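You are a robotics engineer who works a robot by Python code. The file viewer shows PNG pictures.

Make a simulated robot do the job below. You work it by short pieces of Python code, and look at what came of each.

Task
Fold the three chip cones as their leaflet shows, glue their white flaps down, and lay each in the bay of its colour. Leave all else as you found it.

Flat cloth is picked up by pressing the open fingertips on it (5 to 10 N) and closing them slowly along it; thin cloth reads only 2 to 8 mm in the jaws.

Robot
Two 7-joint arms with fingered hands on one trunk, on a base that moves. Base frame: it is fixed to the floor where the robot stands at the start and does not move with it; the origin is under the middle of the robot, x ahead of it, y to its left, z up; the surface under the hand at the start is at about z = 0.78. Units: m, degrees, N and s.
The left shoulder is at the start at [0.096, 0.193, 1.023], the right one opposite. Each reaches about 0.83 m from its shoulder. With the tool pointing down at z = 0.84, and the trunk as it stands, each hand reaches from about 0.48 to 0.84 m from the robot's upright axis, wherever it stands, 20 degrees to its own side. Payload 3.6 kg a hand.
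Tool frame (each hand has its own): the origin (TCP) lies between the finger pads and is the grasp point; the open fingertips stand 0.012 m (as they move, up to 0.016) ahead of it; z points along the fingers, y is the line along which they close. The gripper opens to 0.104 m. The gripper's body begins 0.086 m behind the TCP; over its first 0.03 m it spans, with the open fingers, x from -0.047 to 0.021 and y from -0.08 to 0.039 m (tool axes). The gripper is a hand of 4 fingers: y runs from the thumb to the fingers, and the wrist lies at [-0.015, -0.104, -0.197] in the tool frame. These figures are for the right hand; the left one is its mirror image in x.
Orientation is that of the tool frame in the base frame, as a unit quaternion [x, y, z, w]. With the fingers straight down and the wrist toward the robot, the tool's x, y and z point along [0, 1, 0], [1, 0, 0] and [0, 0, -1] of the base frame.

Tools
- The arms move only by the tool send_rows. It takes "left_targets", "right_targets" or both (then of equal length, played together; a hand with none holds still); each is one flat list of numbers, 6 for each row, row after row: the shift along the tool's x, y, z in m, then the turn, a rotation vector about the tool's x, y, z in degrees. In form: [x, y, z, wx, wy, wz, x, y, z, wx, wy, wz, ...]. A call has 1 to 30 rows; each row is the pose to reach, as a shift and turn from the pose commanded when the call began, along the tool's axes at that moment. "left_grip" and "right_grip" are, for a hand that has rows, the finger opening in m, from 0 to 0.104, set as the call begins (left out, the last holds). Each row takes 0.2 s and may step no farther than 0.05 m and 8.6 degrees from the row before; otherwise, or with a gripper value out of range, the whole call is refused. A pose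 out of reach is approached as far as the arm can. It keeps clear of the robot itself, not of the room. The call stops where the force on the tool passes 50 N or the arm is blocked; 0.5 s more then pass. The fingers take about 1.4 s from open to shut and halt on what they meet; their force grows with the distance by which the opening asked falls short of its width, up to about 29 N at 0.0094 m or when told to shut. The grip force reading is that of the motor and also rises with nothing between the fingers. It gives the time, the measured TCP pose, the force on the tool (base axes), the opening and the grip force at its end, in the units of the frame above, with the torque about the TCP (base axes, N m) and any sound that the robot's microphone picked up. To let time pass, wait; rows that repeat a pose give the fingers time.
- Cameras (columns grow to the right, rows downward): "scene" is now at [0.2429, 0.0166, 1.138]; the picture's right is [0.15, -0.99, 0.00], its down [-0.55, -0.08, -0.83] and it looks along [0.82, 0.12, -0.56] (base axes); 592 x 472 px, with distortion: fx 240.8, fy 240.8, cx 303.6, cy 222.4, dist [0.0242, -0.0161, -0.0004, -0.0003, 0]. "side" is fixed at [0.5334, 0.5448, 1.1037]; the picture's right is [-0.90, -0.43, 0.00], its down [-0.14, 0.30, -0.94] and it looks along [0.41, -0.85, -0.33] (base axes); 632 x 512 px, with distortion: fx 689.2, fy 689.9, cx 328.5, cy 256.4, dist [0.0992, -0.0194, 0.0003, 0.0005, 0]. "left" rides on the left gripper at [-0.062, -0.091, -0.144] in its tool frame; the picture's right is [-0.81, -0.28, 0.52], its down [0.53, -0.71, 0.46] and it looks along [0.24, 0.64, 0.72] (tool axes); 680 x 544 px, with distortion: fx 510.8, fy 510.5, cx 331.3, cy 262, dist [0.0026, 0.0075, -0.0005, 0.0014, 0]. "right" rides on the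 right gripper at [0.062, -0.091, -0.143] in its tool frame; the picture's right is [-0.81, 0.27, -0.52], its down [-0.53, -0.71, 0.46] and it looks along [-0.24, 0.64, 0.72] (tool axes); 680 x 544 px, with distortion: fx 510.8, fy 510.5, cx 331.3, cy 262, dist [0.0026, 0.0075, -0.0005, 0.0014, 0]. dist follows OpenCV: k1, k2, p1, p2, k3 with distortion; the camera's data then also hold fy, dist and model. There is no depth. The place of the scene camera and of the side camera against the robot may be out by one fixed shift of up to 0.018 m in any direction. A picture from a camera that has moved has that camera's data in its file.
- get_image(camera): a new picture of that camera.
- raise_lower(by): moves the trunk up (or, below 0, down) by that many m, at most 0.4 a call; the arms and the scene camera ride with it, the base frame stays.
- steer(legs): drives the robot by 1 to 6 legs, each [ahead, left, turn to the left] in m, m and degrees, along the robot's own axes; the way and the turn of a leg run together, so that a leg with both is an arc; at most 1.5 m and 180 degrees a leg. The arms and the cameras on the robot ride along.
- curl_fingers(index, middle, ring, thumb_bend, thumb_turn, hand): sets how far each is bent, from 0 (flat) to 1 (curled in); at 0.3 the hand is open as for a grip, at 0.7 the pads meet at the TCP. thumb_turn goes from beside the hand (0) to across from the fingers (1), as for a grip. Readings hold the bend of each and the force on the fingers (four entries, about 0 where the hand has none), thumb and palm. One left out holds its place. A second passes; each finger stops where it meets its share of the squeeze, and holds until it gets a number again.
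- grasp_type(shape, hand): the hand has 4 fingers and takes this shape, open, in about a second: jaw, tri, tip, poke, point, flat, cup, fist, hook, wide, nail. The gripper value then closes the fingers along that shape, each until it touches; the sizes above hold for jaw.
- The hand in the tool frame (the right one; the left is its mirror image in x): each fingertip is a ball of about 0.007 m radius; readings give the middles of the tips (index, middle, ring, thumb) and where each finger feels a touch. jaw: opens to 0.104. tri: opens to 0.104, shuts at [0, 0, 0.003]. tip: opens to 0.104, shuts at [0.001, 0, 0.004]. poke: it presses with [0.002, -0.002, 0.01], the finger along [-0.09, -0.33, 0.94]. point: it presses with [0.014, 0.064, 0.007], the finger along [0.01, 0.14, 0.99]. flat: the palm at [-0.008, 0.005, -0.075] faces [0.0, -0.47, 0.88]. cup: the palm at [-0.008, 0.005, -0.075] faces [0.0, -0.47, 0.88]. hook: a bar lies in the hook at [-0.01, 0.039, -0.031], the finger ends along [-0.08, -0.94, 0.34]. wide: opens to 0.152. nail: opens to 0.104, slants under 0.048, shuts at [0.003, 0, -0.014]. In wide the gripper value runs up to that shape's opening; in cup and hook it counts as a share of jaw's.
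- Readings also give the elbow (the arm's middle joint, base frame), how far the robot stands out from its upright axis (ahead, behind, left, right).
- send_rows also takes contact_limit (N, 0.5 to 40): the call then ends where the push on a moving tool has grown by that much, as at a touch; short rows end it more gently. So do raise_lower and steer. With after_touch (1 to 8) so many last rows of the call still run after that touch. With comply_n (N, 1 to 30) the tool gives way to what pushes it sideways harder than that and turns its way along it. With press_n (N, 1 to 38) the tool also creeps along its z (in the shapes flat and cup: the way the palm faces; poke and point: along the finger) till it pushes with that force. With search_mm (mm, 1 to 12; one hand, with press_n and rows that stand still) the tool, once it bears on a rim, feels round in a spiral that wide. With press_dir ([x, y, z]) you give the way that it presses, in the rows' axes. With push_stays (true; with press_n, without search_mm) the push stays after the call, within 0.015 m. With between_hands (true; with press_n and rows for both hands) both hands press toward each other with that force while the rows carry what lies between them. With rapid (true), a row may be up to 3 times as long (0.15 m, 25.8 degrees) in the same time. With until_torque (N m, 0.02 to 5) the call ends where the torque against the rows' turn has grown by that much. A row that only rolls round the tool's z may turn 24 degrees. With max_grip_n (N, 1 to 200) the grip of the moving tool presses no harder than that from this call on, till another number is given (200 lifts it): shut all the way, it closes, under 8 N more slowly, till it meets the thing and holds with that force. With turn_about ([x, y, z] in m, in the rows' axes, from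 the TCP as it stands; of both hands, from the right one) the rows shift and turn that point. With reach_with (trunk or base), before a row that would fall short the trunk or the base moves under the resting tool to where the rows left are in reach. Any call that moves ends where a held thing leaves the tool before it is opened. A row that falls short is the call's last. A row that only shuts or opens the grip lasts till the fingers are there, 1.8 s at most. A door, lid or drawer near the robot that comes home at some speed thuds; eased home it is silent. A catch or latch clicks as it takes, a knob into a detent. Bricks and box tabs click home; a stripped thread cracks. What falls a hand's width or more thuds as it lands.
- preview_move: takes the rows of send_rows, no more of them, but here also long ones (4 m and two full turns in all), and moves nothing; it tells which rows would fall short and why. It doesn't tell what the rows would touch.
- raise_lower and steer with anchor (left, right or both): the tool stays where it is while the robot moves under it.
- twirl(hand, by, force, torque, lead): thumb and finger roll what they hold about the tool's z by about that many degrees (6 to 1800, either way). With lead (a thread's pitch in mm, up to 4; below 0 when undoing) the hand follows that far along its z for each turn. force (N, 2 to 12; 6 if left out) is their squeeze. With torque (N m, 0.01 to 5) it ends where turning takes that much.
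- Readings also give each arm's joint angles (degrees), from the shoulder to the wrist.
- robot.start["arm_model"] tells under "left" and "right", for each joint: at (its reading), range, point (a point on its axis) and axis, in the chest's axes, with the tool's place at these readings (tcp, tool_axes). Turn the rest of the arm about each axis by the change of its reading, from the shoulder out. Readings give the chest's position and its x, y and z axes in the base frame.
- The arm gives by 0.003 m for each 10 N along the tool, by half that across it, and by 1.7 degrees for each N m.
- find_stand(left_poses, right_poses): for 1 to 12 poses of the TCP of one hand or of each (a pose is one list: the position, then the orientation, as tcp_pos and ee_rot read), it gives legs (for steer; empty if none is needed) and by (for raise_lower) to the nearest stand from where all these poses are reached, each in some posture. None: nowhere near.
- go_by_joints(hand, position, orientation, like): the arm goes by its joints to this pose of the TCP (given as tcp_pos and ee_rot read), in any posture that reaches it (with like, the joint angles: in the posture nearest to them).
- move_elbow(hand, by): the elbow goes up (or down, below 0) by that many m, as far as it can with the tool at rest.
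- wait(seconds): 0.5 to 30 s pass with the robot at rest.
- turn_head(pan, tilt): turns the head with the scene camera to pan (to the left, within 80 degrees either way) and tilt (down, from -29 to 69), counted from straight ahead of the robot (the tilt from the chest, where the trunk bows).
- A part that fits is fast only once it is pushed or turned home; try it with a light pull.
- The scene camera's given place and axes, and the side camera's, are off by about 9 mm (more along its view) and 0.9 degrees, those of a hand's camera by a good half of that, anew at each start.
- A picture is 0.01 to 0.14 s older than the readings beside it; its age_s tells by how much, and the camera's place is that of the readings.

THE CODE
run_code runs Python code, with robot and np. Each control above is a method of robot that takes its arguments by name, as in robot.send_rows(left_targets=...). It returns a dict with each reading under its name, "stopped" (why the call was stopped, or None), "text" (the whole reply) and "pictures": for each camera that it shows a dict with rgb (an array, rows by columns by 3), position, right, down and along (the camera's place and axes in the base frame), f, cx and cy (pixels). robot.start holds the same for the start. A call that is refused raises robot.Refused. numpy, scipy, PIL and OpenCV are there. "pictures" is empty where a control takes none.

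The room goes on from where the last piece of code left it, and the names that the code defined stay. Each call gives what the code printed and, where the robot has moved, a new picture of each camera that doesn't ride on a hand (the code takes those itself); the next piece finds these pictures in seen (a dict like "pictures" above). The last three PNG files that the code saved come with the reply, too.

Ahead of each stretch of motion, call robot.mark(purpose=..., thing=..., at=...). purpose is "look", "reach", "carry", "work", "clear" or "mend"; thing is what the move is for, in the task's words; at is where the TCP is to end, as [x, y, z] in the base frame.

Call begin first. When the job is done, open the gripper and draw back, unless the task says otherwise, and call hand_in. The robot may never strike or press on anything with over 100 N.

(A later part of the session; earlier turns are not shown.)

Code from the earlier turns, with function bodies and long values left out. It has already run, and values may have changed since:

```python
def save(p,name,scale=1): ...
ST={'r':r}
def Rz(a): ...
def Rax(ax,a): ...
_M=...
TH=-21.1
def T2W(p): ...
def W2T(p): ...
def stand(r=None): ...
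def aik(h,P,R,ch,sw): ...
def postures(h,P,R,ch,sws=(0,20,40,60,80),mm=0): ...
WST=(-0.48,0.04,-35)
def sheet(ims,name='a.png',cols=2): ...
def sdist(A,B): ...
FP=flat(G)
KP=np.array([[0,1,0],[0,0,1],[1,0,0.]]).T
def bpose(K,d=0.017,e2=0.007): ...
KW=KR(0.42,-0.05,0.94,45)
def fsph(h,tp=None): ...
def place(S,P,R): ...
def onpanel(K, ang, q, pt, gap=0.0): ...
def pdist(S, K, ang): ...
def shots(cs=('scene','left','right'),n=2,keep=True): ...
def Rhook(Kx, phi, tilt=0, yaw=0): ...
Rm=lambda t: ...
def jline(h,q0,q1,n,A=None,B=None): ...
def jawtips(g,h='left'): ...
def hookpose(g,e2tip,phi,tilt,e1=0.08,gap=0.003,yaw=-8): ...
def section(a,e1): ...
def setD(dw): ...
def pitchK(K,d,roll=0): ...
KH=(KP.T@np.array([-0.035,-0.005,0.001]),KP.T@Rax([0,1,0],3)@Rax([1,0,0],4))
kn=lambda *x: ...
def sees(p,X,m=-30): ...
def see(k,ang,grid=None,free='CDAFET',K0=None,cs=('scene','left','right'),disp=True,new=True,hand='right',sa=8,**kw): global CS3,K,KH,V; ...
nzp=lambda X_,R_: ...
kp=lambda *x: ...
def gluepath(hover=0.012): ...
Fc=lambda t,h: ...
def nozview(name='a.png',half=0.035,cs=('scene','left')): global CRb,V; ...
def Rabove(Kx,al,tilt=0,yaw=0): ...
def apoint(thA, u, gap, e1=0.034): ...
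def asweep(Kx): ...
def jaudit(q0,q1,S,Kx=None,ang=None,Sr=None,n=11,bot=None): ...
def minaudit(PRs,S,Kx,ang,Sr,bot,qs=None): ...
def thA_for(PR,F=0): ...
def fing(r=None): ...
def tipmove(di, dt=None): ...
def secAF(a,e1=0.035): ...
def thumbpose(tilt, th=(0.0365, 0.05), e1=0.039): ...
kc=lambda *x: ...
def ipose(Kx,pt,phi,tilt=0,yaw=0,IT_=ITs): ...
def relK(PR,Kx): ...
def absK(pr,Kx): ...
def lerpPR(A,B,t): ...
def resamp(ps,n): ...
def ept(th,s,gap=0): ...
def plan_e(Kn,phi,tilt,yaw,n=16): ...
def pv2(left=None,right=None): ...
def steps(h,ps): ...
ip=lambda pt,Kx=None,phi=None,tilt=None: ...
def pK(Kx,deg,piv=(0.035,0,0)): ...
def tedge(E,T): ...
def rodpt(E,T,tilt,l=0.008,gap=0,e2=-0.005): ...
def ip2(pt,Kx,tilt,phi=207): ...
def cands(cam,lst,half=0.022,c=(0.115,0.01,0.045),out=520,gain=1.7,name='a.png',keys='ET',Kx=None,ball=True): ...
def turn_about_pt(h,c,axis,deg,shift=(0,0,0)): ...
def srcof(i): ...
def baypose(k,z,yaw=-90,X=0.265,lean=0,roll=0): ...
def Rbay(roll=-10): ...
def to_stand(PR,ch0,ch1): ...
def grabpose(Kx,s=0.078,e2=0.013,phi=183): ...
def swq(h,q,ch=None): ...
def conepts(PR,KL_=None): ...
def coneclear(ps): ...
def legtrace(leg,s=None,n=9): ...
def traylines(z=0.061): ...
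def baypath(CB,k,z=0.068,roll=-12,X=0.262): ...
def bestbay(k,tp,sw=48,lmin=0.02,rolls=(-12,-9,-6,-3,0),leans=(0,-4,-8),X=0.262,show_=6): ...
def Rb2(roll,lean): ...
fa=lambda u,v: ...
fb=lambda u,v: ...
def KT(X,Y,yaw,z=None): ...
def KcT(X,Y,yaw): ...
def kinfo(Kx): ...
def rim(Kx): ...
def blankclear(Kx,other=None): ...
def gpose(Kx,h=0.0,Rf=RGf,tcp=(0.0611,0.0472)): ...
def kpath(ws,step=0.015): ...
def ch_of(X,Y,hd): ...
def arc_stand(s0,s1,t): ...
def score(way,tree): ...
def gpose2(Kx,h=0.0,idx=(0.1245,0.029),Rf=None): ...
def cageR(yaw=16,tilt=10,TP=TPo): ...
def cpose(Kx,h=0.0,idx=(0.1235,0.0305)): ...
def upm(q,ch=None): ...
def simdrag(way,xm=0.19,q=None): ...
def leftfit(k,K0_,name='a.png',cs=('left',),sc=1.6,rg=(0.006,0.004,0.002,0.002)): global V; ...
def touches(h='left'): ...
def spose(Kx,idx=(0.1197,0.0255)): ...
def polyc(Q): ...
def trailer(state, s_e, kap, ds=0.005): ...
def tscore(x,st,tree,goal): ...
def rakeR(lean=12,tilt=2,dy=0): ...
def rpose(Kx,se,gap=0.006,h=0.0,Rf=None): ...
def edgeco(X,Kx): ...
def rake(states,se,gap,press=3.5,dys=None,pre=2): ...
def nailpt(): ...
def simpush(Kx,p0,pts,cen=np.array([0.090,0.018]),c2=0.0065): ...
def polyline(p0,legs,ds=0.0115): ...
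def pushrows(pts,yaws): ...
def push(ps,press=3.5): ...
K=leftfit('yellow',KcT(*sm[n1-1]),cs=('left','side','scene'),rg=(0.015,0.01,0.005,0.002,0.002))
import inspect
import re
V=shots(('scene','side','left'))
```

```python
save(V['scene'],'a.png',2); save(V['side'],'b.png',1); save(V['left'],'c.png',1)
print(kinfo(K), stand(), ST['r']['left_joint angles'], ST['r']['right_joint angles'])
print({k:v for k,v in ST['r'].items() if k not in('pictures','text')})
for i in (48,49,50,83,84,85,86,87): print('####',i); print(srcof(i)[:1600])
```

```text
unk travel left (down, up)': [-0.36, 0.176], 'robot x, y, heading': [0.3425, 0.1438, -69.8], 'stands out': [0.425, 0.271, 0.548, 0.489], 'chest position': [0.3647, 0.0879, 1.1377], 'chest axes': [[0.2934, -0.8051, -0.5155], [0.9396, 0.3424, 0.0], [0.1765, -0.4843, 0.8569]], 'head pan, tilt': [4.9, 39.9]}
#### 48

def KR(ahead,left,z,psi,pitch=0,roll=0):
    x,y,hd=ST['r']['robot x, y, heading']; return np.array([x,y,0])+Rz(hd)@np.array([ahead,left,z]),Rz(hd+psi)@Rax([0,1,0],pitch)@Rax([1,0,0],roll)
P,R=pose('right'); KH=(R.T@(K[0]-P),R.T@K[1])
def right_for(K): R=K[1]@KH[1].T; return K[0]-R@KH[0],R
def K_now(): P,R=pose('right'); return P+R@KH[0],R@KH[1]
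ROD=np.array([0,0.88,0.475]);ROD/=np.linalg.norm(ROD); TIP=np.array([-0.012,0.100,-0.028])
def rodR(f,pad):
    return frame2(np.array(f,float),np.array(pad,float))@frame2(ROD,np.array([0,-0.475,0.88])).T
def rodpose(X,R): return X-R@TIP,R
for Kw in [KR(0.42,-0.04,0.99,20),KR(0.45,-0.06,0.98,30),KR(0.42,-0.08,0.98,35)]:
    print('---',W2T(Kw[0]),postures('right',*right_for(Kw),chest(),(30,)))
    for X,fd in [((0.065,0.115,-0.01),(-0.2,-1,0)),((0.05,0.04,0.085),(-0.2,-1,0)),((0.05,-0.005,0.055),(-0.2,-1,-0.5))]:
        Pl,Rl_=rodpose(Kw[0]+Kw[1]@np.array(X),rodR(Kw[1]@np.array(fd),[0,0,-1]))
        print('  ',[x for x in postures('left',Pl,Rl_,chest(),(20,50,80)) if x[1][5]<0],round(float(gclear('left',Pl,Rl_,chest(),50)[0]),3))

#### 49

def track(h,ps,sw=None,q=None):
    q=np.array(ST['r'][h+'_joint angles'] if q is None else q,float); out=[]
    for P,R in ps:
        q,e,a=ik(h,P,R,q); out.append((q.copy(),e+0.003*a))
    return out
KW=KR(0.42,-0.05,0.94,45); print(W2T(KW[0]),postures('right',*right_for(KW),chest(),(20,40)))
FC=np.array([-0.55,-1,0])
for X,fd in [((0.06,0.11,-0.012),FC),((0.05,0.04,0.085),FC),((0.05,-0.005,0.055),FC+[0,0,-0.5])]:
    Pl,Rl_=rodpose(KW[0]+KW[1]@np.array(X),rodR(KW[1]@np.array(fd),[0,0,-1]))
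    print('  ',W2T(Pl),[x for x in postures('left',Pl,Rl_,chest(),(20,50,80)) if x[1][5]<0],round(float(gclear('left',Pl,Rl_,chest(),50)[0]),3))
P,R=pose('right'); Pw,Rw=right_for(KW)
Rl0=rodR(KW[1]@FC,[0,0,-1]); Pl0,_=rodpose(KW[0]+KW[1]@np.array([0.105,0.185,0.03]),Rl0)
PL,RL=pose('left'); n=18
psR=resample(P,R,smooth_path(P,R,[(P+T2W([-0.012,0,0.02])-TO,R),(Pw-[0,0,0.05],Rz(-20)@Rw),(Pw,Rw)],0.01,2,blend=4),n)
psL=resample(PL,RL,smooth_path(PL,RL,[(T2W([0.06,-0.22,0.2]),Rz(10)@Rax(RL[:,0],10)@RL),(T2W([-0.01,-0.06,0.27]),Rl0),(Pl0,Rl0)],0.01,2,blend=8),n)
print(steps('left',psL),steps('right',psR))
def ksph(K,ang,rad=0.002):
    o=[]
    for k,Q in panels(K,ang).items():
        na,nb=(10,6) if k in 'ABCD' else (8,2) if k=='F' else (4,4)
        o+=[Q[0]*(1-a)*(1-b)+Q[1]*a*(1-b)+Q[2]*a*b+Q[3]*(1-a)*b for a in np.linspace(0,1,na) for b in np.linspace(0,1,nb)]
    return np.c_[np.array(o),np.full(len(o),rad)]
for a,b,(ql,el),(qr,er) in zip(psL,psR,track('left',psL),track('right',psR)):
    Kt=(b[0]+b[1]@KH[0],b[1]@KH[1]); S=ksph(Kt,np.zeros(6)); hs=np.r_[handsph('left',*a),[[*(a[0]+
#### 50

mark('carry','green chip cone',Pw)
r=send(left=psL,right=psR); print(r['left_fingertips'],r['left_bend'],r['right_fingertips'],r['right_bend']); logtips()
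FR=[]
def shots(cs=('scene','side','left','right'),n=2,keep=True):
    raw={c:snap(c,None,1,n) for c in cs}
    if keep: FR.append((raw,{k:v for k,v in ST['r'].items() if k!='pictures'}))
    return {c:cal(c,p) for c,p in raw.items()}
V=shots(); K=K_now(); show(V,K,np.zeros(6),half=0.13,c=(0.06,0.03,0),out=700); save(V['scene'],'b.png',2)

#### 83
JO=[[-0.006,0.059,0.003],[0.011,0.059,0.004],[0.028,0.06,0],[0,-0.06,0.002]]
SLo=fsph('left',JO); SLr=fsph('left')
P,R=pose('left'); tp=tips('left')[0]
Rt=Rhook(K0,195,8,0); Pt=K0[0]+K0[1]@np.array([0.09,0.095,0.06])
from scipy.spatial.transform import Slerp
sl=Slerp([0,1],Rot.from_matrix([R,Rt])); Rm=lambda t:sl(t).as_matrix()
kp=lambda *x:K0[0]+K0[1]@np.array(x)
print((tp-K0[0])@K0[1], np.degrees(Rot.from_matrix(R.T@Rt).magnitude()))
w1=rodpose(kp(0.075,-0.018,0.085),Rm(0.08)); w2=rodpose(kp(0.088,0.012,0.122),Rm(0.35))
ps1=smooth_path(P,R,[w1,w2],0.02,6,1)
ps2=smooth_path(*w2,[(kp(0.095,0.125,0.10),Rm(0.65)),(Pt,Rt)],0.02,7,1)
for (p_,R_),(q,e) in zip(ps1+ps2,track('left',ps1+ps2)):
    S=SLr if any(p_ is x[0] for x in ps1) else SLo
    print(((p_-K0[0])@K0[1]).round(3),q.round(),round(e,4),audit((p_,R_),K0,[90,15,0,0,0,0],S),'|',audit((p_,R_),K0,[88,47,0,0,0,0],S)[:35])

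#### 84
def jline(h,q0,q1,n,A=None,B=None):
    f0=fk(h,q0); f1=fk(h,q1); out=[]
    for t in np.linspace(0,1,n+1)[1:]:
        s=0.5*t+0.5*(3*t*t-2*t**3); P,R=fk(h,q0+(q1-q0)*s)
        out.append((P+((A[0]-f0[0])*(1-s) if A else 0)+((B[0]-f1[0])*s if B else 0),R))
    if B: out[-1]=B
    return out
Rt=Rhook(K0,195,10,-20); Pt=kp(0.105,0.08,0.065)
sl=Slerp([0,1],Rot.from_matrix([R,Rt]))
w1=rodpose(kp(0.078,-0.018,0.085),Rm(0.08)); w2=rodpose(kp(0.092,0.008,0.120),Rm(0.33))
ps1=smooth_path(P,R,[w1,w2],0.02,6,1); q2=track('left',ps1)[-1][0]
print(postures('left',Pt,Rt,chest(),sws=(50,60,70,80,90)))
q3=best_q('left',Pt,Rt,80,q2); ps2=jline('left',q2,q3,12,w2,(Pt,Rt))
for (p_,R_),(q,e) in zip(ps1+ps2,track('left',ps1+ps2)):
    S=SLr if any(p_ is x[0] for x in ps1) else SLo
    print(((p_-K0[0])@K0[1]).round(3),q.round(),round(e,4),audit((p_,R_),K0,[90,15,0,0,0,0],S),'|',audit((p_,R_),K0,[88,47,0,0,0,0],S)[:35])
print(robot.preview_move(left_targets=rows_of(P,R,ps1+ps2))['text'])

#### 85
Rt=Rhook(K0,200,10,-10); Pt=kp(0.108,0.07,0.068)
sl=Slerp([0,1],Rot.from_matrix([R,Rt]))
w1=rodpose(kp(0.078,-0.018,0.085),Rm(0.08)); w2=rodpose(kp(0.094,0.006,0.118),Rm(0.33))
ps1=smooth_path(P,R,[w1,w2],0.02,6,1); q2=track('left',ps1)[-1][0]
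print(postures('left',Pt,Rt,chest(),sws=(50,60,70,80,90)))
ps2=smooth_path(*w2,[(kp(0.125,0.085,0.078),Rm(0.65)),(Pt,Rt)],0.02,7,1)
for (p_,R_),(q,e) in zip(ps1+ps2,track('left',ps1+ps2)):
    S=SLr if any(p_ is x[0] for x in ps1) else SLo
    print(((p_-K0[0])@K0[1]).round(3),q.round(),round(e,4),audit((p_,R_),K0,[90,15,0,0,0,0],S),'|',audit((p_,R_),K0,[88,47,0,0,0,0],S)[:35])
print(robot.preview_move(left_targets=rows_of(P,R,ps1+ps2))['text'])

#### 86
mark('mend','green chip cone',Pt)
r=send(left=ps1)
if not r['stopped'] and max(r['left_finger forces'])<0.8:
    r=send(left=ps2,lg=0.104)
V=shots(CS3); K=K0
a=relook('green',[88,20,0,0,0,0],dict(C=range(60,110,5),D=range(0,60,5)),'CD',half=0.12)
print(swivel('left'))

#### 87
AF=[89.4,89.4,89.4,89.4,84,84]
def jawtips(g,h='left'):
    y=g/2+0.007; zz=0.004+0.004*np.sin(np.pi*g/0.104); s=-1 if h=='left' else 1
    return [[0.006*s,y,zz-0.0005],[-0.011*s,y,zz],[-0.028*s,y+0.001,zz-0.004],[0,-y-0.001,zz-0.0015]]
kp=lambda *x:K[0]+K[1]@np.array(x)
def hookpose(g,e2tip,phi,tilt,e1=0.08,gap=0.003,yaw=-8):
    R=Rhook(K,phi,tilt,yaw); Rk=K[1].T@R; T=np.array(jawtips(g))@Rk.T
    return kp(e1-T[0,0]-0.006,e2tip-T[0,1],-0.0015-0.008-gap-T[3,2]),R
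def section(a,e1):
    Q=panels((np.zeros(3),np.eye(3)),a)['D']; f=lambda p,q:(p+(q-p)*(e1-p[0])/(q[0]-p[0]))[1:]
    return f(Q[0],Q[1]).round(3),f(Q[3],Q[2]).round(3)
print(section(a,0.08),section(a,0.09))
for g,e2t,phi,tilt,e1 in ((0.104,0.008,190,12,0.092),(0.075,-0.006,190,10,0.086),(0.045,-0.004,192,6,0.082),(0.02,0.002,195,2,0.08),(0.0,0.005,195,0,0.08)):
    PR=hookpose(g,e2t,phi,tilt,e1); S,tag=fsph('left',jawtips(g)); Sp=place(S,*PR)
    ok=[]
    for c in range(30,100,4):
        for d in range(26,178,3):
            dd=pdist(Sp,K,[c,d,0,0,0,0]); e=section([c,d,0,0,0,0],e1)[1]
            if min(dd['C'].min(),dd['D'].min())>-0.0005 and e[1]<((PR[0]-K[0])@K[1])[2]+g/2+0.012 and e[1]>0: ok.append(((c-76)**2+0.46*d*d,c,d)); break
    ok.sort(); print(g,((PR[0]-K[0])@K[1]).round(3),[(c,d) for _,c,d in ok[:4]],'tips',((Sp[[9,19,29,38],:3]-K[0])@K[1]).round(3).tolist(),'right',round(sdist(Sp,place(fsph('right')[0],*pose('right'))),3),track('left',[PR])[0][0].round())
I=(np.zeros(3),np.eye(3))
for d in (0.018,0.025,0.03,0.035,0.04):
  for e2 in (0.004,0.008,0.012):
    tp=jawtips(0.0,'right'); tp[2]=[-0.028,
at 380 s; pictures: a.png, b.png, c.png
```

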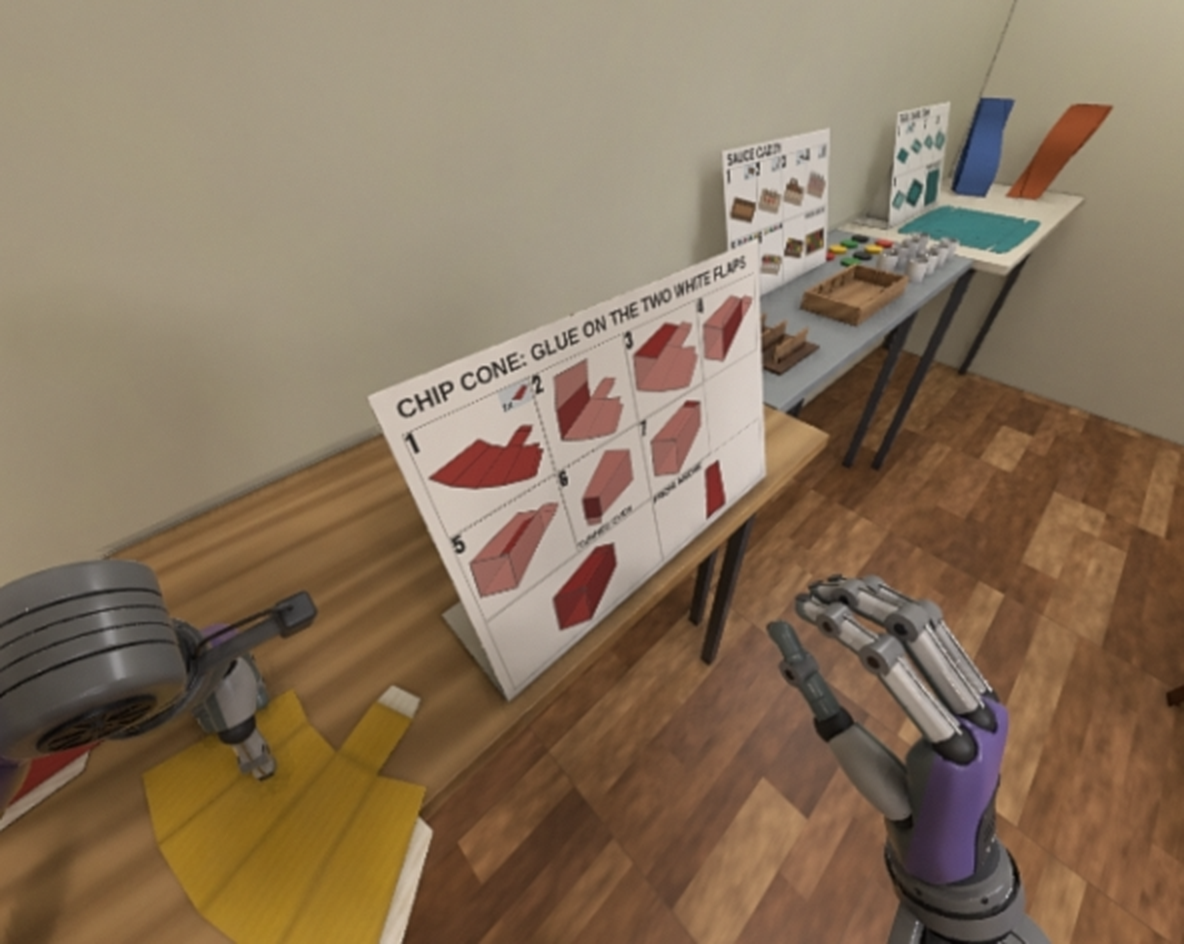

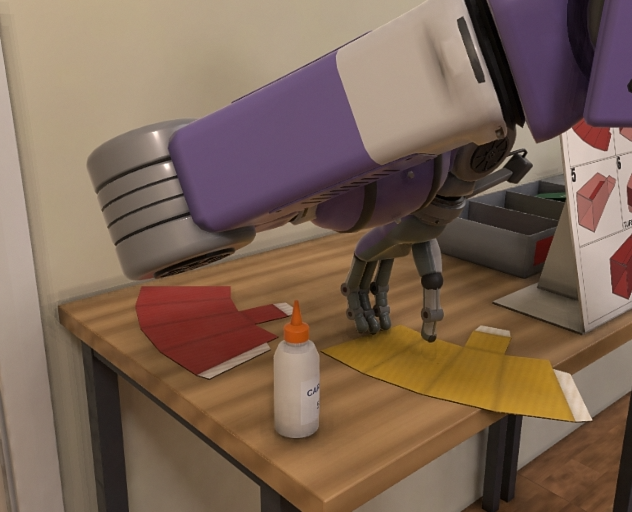

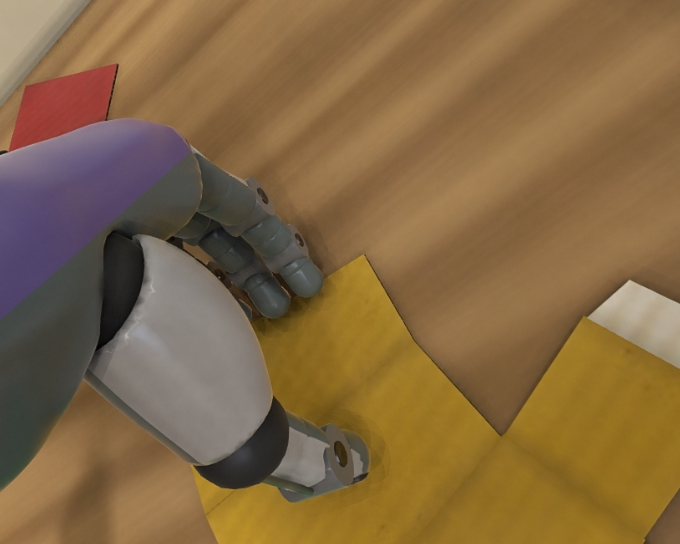

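```python
print(_M['left']['rg'].T,_M['right']['rg'].T)
K_y=K; print(kinfo(K_y))
KH_old=KH
I0=(np.zeros(3),np.eye(3))
Pb,Rb=bpose(I0,0.035,0.006); KHd=(Rb.T@(-Pb),Rb.T)
tpR=jawtips(0.0,'right'); 
SRk=place(fsph('right',tpR)[0],Pb,Rb)
def dpt(s,m):
    Q=FP['D']; e=Q[3]+(Q[2]-Q[3])*s; t=(Q[2]-Q[3])/np.linalg.norm(Q[2]-Q[3]); n=np.array([t[1],-t[0]]); return e+n*m
seq=[(0,0),(30,6),(60,12),(90,18),(104,22),(114,28),(118,38),(115,52),(108,70),(98,92),(84,116),(66,138),(48,155)]
for c,d in seq:
    an=[c,d,0,0,0,0]; dd=pdist(SRk,I0,an)
    print(c,d,onpanel(I0,an,'D',dpt(0.62,0.012),0.0).round(3),'right clear C %.4f D %.4f'%(dd['C'].min(),dd['D'].min()))
```

```text
[[ -66.  -23. -147.    2. -164. -115. -172.]
 [ 170.  147.  147.  144.  164.  115.  172.]] [[ -66.  -23. -147.    2. -164. -115. -172.]
 [ 170.  147.  147.  144.  164.  115.  172.]]
(array([ 0.0172, -0.1821]), -65.9, array([ 0.0611, -0.2373]))
0 0 [ 0.095  0.11  -0.008] right clear C 0.0115 D 0.0668
30 6 [0.094 0.101 0.04 ] right clear C 0.0118 D 0.0607
60 12 [0.091 0.068 0.075] right clear C 0.0119 D 0.0447
90 18 [0.086 0.021 0.087] right clear C 0.0084 D 0.0253
104 22 [ 0.084 -0.002  0.083] right clear C -0.0007 D 0.0188
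114 28 [ 0.082 -0.019  0.075] right clear C -0.0075 D 0.0116
118 38 [ 0.08  -0.029  0.067] right clear C -0.0089 D 0.0079
115 52 [ 0.079 -0.03   0.062] right clear C -0.0081 D 0.0099
108 70 [ 0.077 -0.027  0.058] right clear C -0.0034 D 0.0117
98 92 [ 0.075 -0.019  0.052] right clear C 0.0033 D 0.0064
84 116 [ 0.074 -0.007  0.046] right clear C 0.0107 D -0.0029
66 138 [0.073 0.009 0.04 ] right clear C 0.0119 D -0.0047
48 155 [0.072 0.023 0.032] right clear C 0.0119 D -0.0044
at 380 s; pictures: none, as the robot has not moved
```

```python
seq=[(90,18),(104,22),(114,28),(122,38),(126,45),(120,58),(112,74),(100,94),(84,116),(66,138),(48,155),(44,162)]
for dpin in (0.017,0.02,0.023,0.026,0.03):
    Pb,Rb=bpose(I0,dpin,0.006); SRk=place(fsph('right',tpR)[0],Pb,Rb)
    print(dpin,[(c,d,round(1000*float(min(pdist(SRk,I0,[c,d,0,0,0,0])[k].min() for k in 'CD')))) for c,d in seq])
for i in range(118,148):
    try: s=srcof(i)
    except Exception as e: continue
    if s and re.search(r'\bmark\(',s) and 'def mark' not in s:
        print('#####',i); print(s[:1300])
```

```text
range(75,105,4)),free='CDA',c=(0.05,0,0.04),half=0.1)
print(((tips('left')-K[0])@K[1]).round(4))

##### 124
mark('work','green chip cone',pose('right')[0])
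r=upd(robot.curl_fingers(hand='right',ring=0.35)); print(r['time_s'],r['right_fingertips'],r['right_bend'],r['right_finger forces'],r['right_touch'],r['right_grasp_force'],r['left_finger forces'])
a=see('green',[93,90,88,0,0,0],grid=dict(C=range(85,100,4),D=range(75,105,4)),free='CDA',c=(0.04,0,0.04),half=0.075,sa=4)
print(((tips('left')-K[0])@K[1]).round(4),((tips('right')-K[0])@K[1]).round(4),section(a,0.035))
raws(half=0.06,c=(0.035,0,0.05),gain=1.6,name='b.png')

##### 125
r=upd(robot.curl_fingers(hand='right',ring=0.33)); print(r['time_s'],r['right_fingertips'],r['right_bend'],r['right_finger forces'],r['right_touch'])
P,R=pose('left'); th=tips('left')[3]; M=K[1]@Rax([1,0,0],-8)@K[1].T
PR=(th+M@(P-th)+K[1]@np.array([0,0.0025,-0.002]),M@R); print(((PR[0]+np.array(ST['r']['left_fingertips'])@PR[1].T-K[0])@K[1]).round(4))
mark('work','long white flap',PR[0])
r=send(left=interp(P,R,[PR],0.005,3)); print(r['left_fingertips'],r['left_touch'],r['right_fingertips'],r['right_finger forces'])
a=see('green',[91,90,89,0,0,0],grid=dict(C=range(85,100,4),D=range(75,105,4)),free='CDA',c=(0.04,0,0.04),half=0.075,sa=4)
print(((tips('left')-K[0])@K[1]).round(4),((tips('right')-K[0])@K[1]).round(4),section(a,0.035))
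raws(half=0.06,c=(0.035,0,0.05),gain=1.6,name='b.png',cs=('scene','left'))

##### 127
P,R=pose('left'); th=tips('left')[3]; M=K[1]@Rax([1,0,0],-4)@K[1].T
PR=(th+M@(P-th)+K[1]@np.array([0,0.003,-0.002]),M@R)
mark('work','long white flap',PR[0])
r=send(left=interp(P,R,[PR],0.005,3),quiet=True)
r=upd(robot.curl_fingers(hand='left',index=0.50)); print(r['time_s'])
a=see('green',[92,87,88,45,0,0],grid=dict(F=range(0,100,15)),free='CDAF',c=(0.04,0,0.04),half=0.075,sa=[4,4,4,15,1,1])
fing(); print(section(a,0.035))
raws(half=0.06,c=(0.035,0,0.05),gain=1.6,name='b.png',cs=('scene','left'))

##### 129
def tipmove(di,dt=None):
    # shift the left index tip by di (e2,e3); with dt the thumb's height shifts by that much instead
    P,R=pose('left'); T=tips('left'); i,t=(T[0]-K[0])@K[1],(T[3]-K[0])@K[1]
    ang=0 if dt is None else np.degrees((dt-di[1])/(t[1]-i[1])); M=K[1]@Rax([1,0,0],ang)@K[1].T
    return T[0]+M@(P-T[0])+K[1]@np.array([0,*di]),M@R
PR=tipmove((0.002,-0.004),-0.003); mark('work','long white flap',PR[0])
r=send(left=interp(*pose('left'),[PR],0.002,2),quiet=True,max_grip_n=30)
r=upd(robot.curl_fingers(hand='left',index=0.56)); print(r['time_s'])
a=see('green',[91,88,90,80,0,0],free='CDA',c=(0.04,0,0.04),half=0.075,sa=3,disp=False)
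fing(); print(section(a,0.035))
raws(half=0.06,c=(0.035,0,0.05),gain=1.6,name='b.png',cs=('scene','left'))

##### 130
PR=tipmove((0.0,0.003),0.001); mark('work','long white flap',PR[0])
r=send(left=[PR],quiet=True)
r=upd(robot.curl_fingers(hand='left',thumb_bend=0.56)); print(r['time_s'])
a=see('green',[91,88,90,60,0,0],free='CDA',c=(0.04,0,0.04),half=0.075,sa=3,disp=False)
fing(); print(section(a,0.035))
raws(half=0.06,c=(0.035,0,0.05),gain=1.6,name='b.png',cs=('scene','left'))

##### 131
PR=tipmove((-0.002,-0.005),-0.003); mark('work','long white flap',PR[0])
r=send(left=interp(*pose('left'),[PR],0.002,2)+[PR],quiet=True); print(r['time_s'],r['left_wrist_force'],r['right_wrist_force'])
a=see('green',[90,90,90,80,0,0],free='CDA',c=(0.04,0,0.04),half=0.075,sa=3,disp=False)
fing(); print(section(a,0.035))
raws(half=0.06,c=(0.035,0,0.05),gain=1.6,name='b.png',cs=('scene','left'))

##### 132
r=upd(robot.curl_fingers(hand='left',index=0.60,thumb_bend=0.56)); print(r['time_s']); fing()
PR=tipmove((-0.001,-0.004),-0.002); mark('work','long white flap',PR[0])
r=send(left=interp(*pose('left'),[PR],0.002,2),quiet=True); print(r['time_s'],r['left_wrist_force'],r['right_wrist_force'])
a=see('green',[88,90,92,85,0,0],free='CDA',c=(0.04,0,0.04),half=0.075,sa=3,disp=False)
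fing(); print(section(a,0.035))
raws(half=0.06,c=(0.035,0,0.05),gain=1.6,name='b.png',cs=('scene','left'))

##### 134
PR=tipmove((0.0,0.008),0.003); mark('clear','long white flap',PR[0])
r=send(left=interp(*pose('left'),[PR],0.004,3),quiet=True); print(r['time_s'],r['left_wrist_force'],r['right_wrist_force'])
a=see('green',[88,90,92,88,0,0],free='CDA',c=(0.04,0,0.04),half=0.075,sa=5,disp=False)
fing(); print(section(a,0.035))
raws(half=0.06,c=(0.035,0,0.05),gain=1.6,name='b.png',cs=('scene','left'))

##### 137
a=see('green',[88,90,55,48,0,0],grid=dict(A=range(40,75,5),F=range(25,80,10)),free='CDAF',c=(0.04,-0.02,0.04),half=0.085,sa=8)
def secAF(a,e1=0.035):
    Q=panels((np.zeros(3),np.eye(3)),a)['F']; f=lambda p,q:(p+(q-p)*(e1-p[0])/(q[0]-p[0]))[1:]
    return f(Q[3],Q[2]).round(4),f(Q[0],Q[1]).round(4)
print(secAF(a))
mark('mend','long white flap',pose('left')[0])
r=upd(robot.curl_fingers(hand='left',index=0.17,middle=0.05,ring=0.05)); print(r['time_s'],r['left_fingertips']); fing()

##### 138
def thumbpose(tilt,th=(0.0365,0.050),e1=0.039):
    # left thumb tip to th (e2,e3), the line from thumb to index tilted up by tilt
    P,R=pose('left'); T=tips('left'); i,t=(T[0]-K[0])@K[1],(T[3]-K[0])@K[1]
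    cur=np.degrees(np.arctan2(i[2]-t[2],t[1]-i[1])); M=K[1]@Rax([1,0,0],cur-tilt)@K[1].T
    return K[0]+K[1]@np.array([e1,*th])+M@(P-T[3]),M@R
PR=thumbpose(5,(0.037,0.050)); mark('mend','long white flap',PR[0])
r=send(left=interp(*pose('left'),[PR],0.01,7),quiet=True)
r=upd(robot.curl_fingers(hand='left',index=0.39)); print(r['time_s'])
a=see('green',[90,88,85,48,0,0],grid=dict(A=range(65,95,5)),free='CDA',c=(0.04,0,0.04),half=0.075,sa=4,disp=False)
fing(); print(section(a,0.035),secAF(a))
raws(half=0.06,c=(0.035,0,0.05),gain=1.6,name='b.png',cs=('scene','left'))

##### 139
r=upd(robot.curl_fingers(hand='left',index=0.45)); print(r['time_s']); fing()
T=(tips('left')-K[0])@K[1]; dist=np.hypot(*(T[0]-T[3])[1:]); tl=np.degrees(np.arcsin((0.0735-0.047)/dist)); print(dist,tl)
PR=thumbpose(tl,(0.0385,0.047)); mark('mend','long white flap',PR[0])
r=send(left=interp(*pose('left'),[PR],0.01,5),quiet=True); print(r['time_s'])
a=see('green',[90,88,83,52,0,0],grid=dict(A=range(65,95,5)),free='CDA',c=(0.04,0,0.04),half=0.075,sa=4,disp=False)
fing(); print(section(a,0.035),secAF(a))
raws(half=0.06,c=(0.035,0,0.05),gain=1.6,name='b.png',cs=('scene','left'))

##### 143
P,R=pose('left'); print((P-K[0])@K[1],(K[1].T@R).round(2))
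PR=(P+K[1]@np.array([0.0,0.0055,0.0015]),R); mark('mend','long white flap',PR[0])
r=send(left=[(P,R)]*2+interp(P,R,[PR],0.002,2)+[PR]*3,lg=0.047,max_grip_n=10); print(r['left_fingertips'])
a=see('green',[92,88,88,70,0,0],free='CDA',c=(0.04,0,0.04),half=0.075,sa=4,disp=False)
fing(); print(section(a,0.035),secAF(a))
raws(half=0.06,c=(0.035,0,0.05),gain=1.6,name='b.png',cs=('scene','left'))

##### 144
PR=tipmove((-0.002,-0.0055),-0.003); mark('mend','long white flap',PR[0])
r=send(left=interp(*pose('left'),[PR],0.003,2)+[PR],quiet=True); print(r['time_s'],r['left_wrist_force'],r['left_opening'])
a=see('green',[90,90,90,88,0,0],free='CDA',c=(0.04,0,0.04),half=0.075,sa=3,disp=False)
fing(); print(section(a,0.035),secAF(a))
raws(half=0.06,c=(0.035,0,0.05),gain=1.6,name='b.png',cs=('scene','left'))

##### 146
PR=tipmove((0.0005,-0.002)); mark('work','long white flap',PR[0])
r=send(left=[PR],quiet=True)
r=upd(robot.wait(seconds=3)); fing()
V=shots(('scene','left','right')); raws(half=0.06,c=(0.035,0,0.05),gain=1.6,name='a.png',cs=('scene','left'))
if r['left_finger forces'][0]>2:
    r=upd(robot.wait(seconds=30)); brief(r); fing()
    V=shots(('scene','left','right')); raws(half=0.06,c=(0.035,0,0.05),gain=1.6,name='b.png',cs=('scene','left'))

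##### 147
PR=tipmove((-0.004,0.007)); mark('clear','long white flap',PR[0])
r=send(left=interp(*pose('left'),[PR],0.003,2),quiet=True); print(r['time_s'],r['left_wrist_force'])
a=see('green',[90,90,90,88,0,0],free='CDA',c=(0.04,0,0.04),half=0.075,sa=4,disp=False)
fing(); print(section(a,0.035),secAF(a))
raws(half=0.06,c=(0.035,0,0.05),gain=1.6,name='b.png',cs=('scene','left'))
at 380 s; pictures: none, as the robot has not moved
```

```python
for dpin in (0.017,0.02,0.023,0.026,0.03):
    Pb,Rb=bpose(I0,dpin,0.006); SRk=place(fsph('right',tpR)[0],Pb,Rb)
    print(dpin,[(c,d,round(1000*float(min(pdist(SRk,I0,[c,d,0,0,0,0])[k].min() for k in 'CD')))) for c,d in seq])
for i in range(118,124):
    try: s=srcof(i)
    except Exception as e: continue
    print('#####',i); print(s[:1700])
```

```text
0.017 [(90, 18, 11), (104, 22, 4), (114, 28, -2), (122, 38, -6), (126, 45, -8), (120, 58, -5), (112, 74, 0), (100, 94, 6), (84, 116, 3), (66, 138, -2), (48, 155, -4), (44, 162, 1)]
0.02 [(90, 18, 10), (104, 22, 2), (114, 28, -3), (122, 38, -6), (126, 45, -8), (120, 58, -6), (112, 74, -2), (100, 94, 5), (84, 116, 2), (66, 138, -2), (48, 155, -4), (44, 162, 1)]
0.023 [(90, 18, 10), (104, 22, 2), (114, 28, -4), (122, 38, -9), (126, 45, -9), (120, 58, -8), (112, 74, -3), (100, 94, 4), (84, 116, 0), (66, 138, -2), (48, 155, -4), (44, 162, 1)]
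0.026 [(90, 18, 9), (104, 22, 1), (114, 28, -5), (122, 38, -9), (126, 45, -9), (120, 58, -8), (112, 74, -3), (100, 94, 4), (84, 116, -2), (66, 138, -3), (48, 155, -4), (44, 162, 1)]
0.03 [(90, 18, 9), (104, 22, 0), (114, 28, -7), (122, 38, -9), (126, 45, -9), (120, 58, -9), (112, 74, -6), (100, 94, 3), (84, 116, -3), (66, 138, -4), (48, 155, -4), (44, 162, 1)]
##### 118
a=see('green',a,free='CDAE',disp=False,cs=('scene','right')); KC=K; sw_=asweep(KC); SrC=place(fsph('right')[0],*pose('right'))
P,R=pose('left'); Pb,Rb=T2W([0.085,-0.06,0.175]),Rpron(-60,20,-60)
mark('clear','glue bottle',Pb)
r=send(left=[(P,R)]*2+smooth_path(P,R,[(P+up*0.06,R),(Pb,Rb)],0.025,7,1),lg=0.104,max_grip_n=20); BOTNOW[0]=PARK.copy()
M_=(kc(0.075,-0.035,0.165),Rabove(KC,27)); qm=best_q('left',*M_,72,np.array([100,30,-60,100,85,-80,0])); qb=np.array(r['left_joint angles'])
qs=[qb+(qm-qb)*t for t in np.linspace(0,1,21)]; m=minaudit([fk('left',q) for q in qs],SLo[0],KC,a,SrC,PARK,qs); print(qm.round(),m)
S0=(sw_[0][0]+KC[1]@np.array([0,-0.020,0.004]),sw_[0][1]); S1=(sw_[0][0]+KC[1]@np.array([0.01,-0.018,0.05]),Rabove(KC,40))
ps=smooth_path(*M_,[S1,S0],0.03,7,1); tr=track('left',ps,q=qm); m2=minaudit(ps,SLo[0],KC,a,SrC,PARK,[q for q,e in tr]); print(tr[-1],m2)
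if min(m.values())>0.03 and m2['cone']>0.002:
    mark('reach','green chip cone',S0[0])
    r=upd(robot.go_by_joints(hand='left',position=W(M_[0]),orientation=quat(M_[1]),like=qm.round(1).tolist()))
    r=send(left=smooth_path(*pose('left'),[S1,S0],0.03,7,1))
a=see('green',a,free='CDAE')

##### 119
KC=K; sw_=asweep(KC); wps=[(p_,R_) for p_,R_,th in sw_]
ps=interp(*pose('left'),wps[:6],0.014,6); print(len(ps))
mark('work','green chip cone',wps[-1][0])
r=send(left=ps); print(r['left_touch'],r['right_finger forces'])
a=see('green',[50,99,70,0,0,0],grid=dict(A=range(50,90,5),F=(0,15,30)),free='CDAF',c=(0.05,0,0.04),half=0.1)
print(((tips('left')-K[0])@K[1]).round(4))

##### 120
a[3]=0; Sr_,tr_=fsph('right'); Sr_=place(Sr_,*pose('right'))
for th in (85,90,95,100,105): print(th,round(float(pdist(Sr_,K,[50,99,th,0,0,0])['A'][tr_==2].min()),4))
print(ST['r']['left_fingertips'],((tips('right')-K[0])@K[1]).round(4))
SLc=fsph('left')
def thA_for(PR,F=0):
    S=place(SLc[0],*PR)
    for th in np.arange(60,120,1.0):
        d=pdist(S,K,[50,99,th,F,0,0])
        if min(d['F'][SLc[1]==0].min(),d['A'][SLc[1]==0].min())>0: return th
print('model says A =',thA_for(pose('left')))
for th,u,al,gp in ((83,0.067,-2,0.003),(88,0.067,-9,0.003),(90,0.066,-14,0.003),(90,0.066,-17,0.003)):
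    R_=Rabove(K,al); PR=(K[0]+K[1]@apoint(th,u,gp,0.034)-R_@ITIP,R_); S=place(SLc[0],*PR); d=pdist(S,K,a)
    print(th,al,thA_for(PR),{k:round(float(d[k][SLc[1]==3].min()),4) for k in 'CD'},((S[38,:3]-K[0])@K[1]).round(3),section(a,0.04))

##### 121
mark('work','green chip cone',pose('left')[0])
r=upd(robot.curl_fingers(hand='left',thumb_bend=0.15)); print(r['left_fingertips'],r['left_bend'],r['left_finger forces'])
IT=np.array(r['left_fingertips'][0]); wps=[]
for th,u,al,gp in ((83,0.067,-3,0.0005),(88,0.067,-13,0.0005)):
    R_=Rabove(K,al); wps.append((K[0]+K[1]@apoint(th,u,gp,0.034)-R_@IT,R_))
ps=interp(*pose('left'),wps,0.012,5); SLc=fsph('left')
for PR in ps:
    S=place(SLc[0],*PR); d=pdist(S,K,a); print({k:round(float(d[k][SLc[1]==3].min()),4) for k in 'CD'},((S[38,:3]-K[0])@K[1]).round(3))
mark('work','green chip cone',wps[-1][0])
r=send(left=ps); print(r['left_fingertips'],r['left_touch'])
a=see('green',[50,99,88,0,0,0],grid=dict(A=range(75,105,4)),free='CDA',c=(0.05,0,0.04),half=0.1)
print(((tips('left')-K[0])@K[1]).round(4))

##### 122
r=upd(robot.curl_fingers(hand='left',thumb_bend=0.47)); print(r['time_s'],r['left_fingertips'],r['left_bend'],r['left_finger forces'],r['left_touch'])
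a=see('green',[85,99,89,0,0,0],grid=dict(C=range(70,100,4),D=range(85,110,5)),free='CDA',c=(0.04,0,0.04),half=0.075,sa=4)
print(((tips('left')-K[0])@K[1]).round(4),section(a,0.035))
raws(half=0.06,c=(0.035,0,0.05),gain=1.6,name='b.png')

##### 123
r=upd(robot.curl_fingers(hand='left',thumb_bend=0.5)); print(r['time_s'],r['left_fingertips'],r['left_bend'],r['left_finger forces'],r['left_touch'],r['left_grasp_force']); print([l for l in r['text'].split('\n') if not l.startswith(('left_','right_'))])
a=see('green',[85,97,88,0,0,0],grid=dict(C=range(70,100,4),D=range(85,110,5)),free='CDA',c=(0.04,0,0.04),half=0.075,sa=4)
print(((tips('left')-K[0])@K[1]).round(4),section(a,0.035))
at 380 s; pictures: none, as the robot has not moved
```

```python
for dpin in (0.017,0.035):
    Pb,Rb=bpose(I0,dpin,0.006); SRk=place(fsph('right',tpR)[0],Pb,Rb)
    print(dpin,'cols D',list(range(60,171,10)))
    for c in range(110,29,-10):
        print(c,[round(1000*float(min(pdist(SRk,I0,[c,d,0,0,0,0])[k].min() for k in 'CD'))) for d in range(60,171,10)])
print((SRk[:10]*1000).round(0))
```

```text
0.017 cols D [60, 70, 80, 90, 100, 110, 120, 130, 140, 150, 160, 170]
110 [1, 1, 1, 1, 0, -6, -7, -6, -8, -2, -5, -7]
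100 [6, 6, 6, 6, 6, -3, -7, -6, -7, -3, -9, -2]
90 [11, 11, 11, 11, 11, 2, -5, -5, -7, -5, -8, 1]
80 [13, 13, 13, 13, 13, 11, 3, -5, -8, -7, -7, 1]
70 [14, 14, 14, 14, 14, 14, 7, -2, -3, -8, -6, 2]
60 [14, 14, 14, 14, 14, 14, 13, 6, 0, -8, -4, 4]
50 [14, 14, 14, 14, 14, 14, 14, 12, 2, -5, -2, 5]
40 [14, 14, 14, 14, 14, 14, 14, 14, 6, -1, 1, 7]
30 [13, 13, 13, 13, 13, 13, 13, 13, 11, 5, 5, 9]
0.035 cols D [60, 70, 80, 90, 100, 110, 120, 130, 140, 150, 160, 170]
110 [-5, -5, -5, -5, -8, -8, -8, -9, -8, -5, -5, -9]
100 [2, 2, 2, 2, -2, -8, -9, -8, -8, -4, -9, -4]
90 [8, 8, 8, 8, 5, -5, -7, -8, -6, -9, -8, 0]
80 [11, 11, 11, 11, 11, 4, -5, -9, -7, -9, -7, 0]
70 [12, 12, 12, 12, 12, 10, 0, -8, -6, -8, -7, 1]
60 [12, 12, 12, 12, 12, 12, 7, 0, -6, -8, -5, 2]
50 [12, 12, 12, 12, 12, 12, 12, 5, -5, -7, -2, 4]
40 [12, 12, 12, 12, 12, 12, 12, 9, -1, -3, 0, 6]
30 [12, 12, 12, 12, 12, 12, 12, 12, 5, 2, 4, 7]
[[-32.  18.  43.  10.]
 [-23.  17.  41.  10.]
 [-13.  17.  39.   9.]
 [ -3.  16.  37.   9.]
 [  7.  15.  35.   9.]
 [ 14.  15.  31.   9.]
 [ 21.  14.  26.   8.]
 [ 29.  13.  21.   8.]
 [ 34.  13.  15.   8.]
 [ 40.  12.   8.   7.]]
at 380 s; pictures: none, as the robot has not moved
```

```python
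Pb,Rb=bpose(I0,0.035,0.006); KHd=(Rb.T@(-Pb),Rb.T); SRk=place(fsph('right',tpR)[0],Pb,Rb)
def foldpose(c,d,g,phi,tilt=12,yaw=-8,s=0.62,m=0.012,gap=0.0,Kx=I0):
    R=Rhook(Kx,phi,tilt,yaw); X=onpanel(Kx,[c,d,0,0,0,0],'D',dpt(s,m),gap); return X-R@np.array(jawtips(g)[0]),R
def foldinfo(PR,c,d,g):
    S,tag=fsph('left',jawtips(g)); Sp=place(S,*PR); dd=pdist(Sp,I0,[c,d,0,0,0,0]); dm=np.min(list(dd.values()),0)
    return 'idx %.0f link %.0f mid %.0f ring %.0f thumb %.0f palm %.0f right %.0f'%tuple(1000*np.array([dm[9],dm[:9].min(),dm[tag==1].min(),dm[tag==2].min(),dm[tag==3].min(),dm[tag==4].min(),sdist(Sp,SRk)])),(Sp[9,:3]*1000).round().tolist(),(Sp[38,:3]*1000).round().tolist()
FS=[(0,0,.08,172,.014),(20,4,.08,174,.014),(40,8,.08,178,.014),(60,12,.08,183,.014),(80,16,.08,189,.013),(92,19,.08,193,.012),(102,26,.08,197,.012),(104,42,.075,198,.011),(102,60,.062,197,.010),(97,80,.053,196,.010),(88,99,.046,193,.010),(76,114,.043,188,.010),(62,127,.039,182,.010),(50,137,.034,176,.010),(40,146,.028,172,.010),(34,154,.023,170,.010)]
for c,d,g,phi,m in FS:
    tl=12 if c>0 and d<70 or c==0 else 12-8*(d-70)/84
    PR=foldpose(c,d,g,phi,tl,s=0.68,m=m); print(c,d,g,phi,*foldinfo(PR,c,d,g))
```

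```text
0 0 0.08 172 idx -0 link -1 mid -1 ring 7 thumb 92 palm 63 right 98 [100.0, 105.0, -8.0] [85.0, 95.0, -102.0]
20 4 0.08 174 idx 0 link 2 mid 2 ring 7 thumb 82 palm 72 right 96 [100.0, 103.0, 22.0] [85.0, 96.0, -71.0]
40 8 0.08 178 idx 0 link 5 mid 2 ring 7 thumb 65 palm 81 right 87 [99.0, 89.0, 50.0] [85.0, 89.0, -44.0]
60 12 0.08 183 idx 0 link 7 mid 1 ring 5 thumb 45 palm 88 right 67 [96.0, 66.0, 71.0] [83.0, 74.0, -23.0]
80 16 0.08 189 idx 0 link 8 mid -0 ring 3 thumb 22 palm 88 right 48 [94.0, 37.0, 83.0] [82.0, 54.0, -10.0]
92 19 0.08 193 idx 0 link 8 mid -1 ring 2 thumb 9 palm 81 right 39 [92.0, 17.0, 84.0] [82.0, 41.0, -7.0]
102 26 0.08 197 idx 0 link 8 mid -2 ring 1 thumb 1 palm 71 right 33 [90.0, -1.0, 80.0] [81.0, 29.0, -9.0]
104 42 0.075 198 idx 0 link 7 mid -1 ring 2 thumb 1 palm 60 right 30 [88.0, -13.0, 74.0] [81.0, 17.0, -10.0]
102 60 0.062 197 idx 0 link 6 mid -1 ring 2 thumb -4 palm 51 right 28 [86.0, -19.0, 67.0] [80.0, 6.0, -6.0]
97 80 0.053 196 idx -0 link 5 mid 0 ring 2 thumb -3 palm 46 right 28 [84.0, -18.0, 59.0] [80.0, 2.0, -6.0]
88 99 0.046 193 idx 0 link 3 mid 1 ring 3 thumb -3 palm 44 right 29 [82.0, -12.0, 53.0] [81.0, 3.0, -6.0]
76 114 0.043 188 idx -0 link 2 mid 1 ring 3 thumb -2 palm 43 right 29 [81.0, -2.0, 50.0] [81.0, 8.0, -8.0]
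62 127 0.039 182 idx -0 link 2 mid 1 ring 3 thumb -2 palm 42 right 29 [81.0, 10.0, 46.0] [81.0, 13.0, -8.0]
50 137 0.034 176 idx -0 link 2 mid 1 ring 2 thumb -2 palm 41 right 30 [81.0, 19.0, 42.0] [81.0, 16.0, -7.0]
40 146 0.028 172 idx -0 link 2 mid 1 ring 1 thumb -3 palm 40 right 31 [80.0, 25.0, 37.0] [82.0, 20.0, -6.0]
34 154 0.023 170 idx 0 link 1 mid 1 ring 1 thumb -3 palm 40 right 32 [80.0, 28.0, 31.0] [82.0, 22.0, -7.0]
at 380 s; pictures: none, as the robot has not moved
```

```python
def gfor(c,d,phi,tl,yaw,s,m):
    for g in np.arange(0.104,0.0,-0.001):
        P,R=foldpose(c,d,g,phi,tl,yaw,s,m); t=P+R@np.array(jawtips(g)[3])
        if t[2]>-0.0095: return g
    return 0
FS=[(0,0,170,16,0,.014),(20,4,173,16,0,.014),(40,8,177,15,0,.014),(60,12,182,15,0,.014),(80,16,188,14,0,.013),(92,19,192,14,0,.012),(102,26,196,14,0,.012),(104,42,198,14,0,.011),(102,60,197,14,0,.010),(97,80,196,13,-2,.010),(88,99,193,11,-4,.010),(76,114,188,9,-5,.010),(62,127,182,7,-6,.010),(50,137,177,5,-6,.010),(40,146,173,4,-6,.010),(34,154,171,3,-6,.010)]
FPS=[]
for c,d,phi,tl,yaw,m in FS:
    g=0.086 if d<=42 else gfor(c,d,phi,tl,yaw,0.68,m)
    PR=foldpose(c,d,g,phi,tl,yaw,0.68,m); FPS.append((PR,g,c,d)); print(c,d,round(g,3),*foldinfo(PR,c,d,g))
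chW=ch_of(*WST); sW=np.r_[T2W([WST[0],WST[1],0])[:2],0]; hW=TH+WST[2]
def KRs(ahead,left,z,psi,pitch=0,roll=0): return sW+Rz(hW)@np.array([ahead,left,z]),Rz(hW+psi)@Rax([0,1,0],pitch)@Rax([1,0,0],roll)
def rfor(Kx,KHx=None): KHx=KHx or KHd; R=Kx[1]@KHx[1].T; return Kx[0]-R@KHx[0],R
import itertools
res=[]
for ah,lf,z,psi,pit,rol in itertools.product((0.42,0.46),(-0.09,-0.05),(0.94,1.0),(15,30,45),(0,),(0,15,30)):
    Kx=KRs(ah,lf,z,psi,pit,rol); pr=postures('right',*rfor(Kx),chW,(20,40))
    if not pr: continue
    mr=max(x[2] for x in pr); best=None
    for sw in (40,60,80):
        ms=[];qq=[]
        for i in (0,3,6,10,15):
            c=[(mg,q) for q,mg in aik('left',*absK(FPS[i][0],Kx),chW,sw) if q[5]<0 and q[1]<90]
            if not c: ms.append(-99); qq.append(None); continue
            mg,q=max(c,key=lambda x:x[0]); ms.append(mg); qq.append(q)
        if best is None or min(ms)>best[0]: best=(min(ms),sw,qq)
    res.append((min(best[0],mr),(ah,lf,z,psi,pit,rol),mr,best))
res.sort(key=lambda x:-x[0])
for x in res[:8]: print(round(x[0]),x[1],x[2],x[3][1],[None if q is None else q.round().astype(int).tolist() for q in x[3][2][::2]])
```

```text
0 0 0.086 idx 0 link -0 mid 1 ring 10 thumb 96 palm 57 right 98 [100.0, 105.0, -8.0] [78.0, 88.0, -106.0]
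20 4 0.086 idx 0 link 3 mid 5 ring 11 thumb 84 palm 68 right 96 [100.0, 103.0, 22.0] [78.0, 91.0, -76.0]
40 8 0.086 idx 0 link 5 mid 4 ring 11 thumb 66 palm 79 right 83 [99.0, 89.0, 50.0] [78.0, 85.0, -49.0]
60 12 0.086 idx 0 link 7 mid 3 ring 10 thumb 44 palm 87 right 63 [96.0, 66.0, 71.0] [76.0, 70.0, -28.0]
80 16 0.086 idx 0 link 8 mid 2 ring 8 thumb 21 palm 86 right 44 [94.0, 37.0, 83.0] [75.0, 52.0, -16.0]
92 19 0.086 idx 0 link 8 mid 1 ring 6 thumb 9 palm 80 right 34 [92.0, 17.0, 84.0] [74.0, 39.0, -13.0]
102 26 0.086 idx -0 link 8 mid -0 ring 4 thumb 6 palm 71 right 27 [90.0, -1.0, 80.0] [72.0, 27.0, -15.0]
104 42 0.086 idx 0 link 7 mid -0 ring 3 thumb 11 palm 61 right 24 [88.0, -13.0, 74.0] [71.0, 19.0, -20.0]
102 60 0.066 idx 0 link 6 mid -1 ring 2 thumb -0 palm 53 right 22 [86.0, -19.0, 67.0] [74.0, 6.0, -9.0]
97 80 0.056 idx -0 link 4 mid -0 ring 1 thumb -1 palm 48 right 23 [84.0, -18.0, 59.0] [75.0, 2.0, -9.0]
88 99 0.049 idx 0 link 3 mid 0 ring 2 thumb -0 palm 44 right 25 [82.0, -12.0, 53.0] [77.0, 4.0, -9.0]
76 114 0.044 idx -0 link 2 mid 1 ring 2 thumb -1 palm 42 right 27 [81.0, -2.0, 50.0] [79.0, 8.0, -9.0]
62 127 0.04 idx -0 link 2 mid 1 ring 2 thumb -1 palm 41 right 29 [81.0, 10.0, 46.0] [80.0, 13.0, -9.0]
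50 137 0.036 idx -0 link 2 mid 1 ring 2 thumb -0 palm 41 right 31 [81.0, 19.0, 42.0] [82.0, 17.0, -9.0]
40 146 0.03 idx -0 link 2 mid 1 ring 2 thumb -1 palm 40 right 32 [80.0, 25.0, 37.0] [83.0, 20.0, -9.0]
34 154 0.025 idx 0 link 1 mid 1 ring 1 thumb -1 palm 40 right 33 [80.0, 28.0, 31.0] [83.0, 23.0, -9.0]
23 (0.46, -0.05, 0.94, 15, 0, 30) 23 40 [[42, 32, -12, 99, 134, -46, -73], [70, 28, -31, 103, 89, -49, -24], [61, 27, -29, 89, 137, -49, -80]]
21 (0.46, -0.09, 0.94, 15, 0, 30) 21 40 [[44, 31, -19, 101, 133, -39, -74], [72, 24, -36, 102, 83, -46, -20], [63, 24, -34, 89, 136, -44, -82]]
20 (0.46, -0.05, 0.94, 30, 0, 30) 22 40 [[25, 32, -5, 118, 127, -28, -73], [61, 31, -28, 117, 62, -44, 1], [48, 31, -24, 106, 129, -30, -77]]
20 (0.46, -0.09, 0.94, 30, 0, 30) 20 40 [[28, 32, -14, 120, 125, -20, -74], [65, 27, -34, 116, 53, -43, 8], [52, 29, -31, 107, 127, -24, -77]]
18 (0.42, -0.05, 0.94, 15, 0, 30) 18 40 [[34, 33, -7, 108, 132, -45, -71], [64, 30, -29, 113, 84, -49, -18], [54, 29, -27, 100, 134, -46, -77]]
16 (0.46, -0.09, 0.94, 15, 0, 0) 21 80 [[69, 31, -78, 66, -139, -78, -141], [87, 40, -80, 93, -144, -34, -136], [82, 25, -83, 65, -142, -76, -144]]
16 (0.42, -0.09, 0.94, 15, 0, 0) 16 80 [[65, 36, -77, 76, -140, -76, -146], [84, 44, -79, 103, -138, -31, -145], [79, 30, -84, 77, -142, -73, -150]]
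15 (0.42, -0.09, 0.94, 15, 0, 30) 15 40 [[36, 32, -15, 110, 131, -38, -72], [67, 26, -35, 112, 77, -46, -12], [57, 27, -33, 100, 133, -40, -78]]
at 380 s; pictures: none, as the robot has not moved
```

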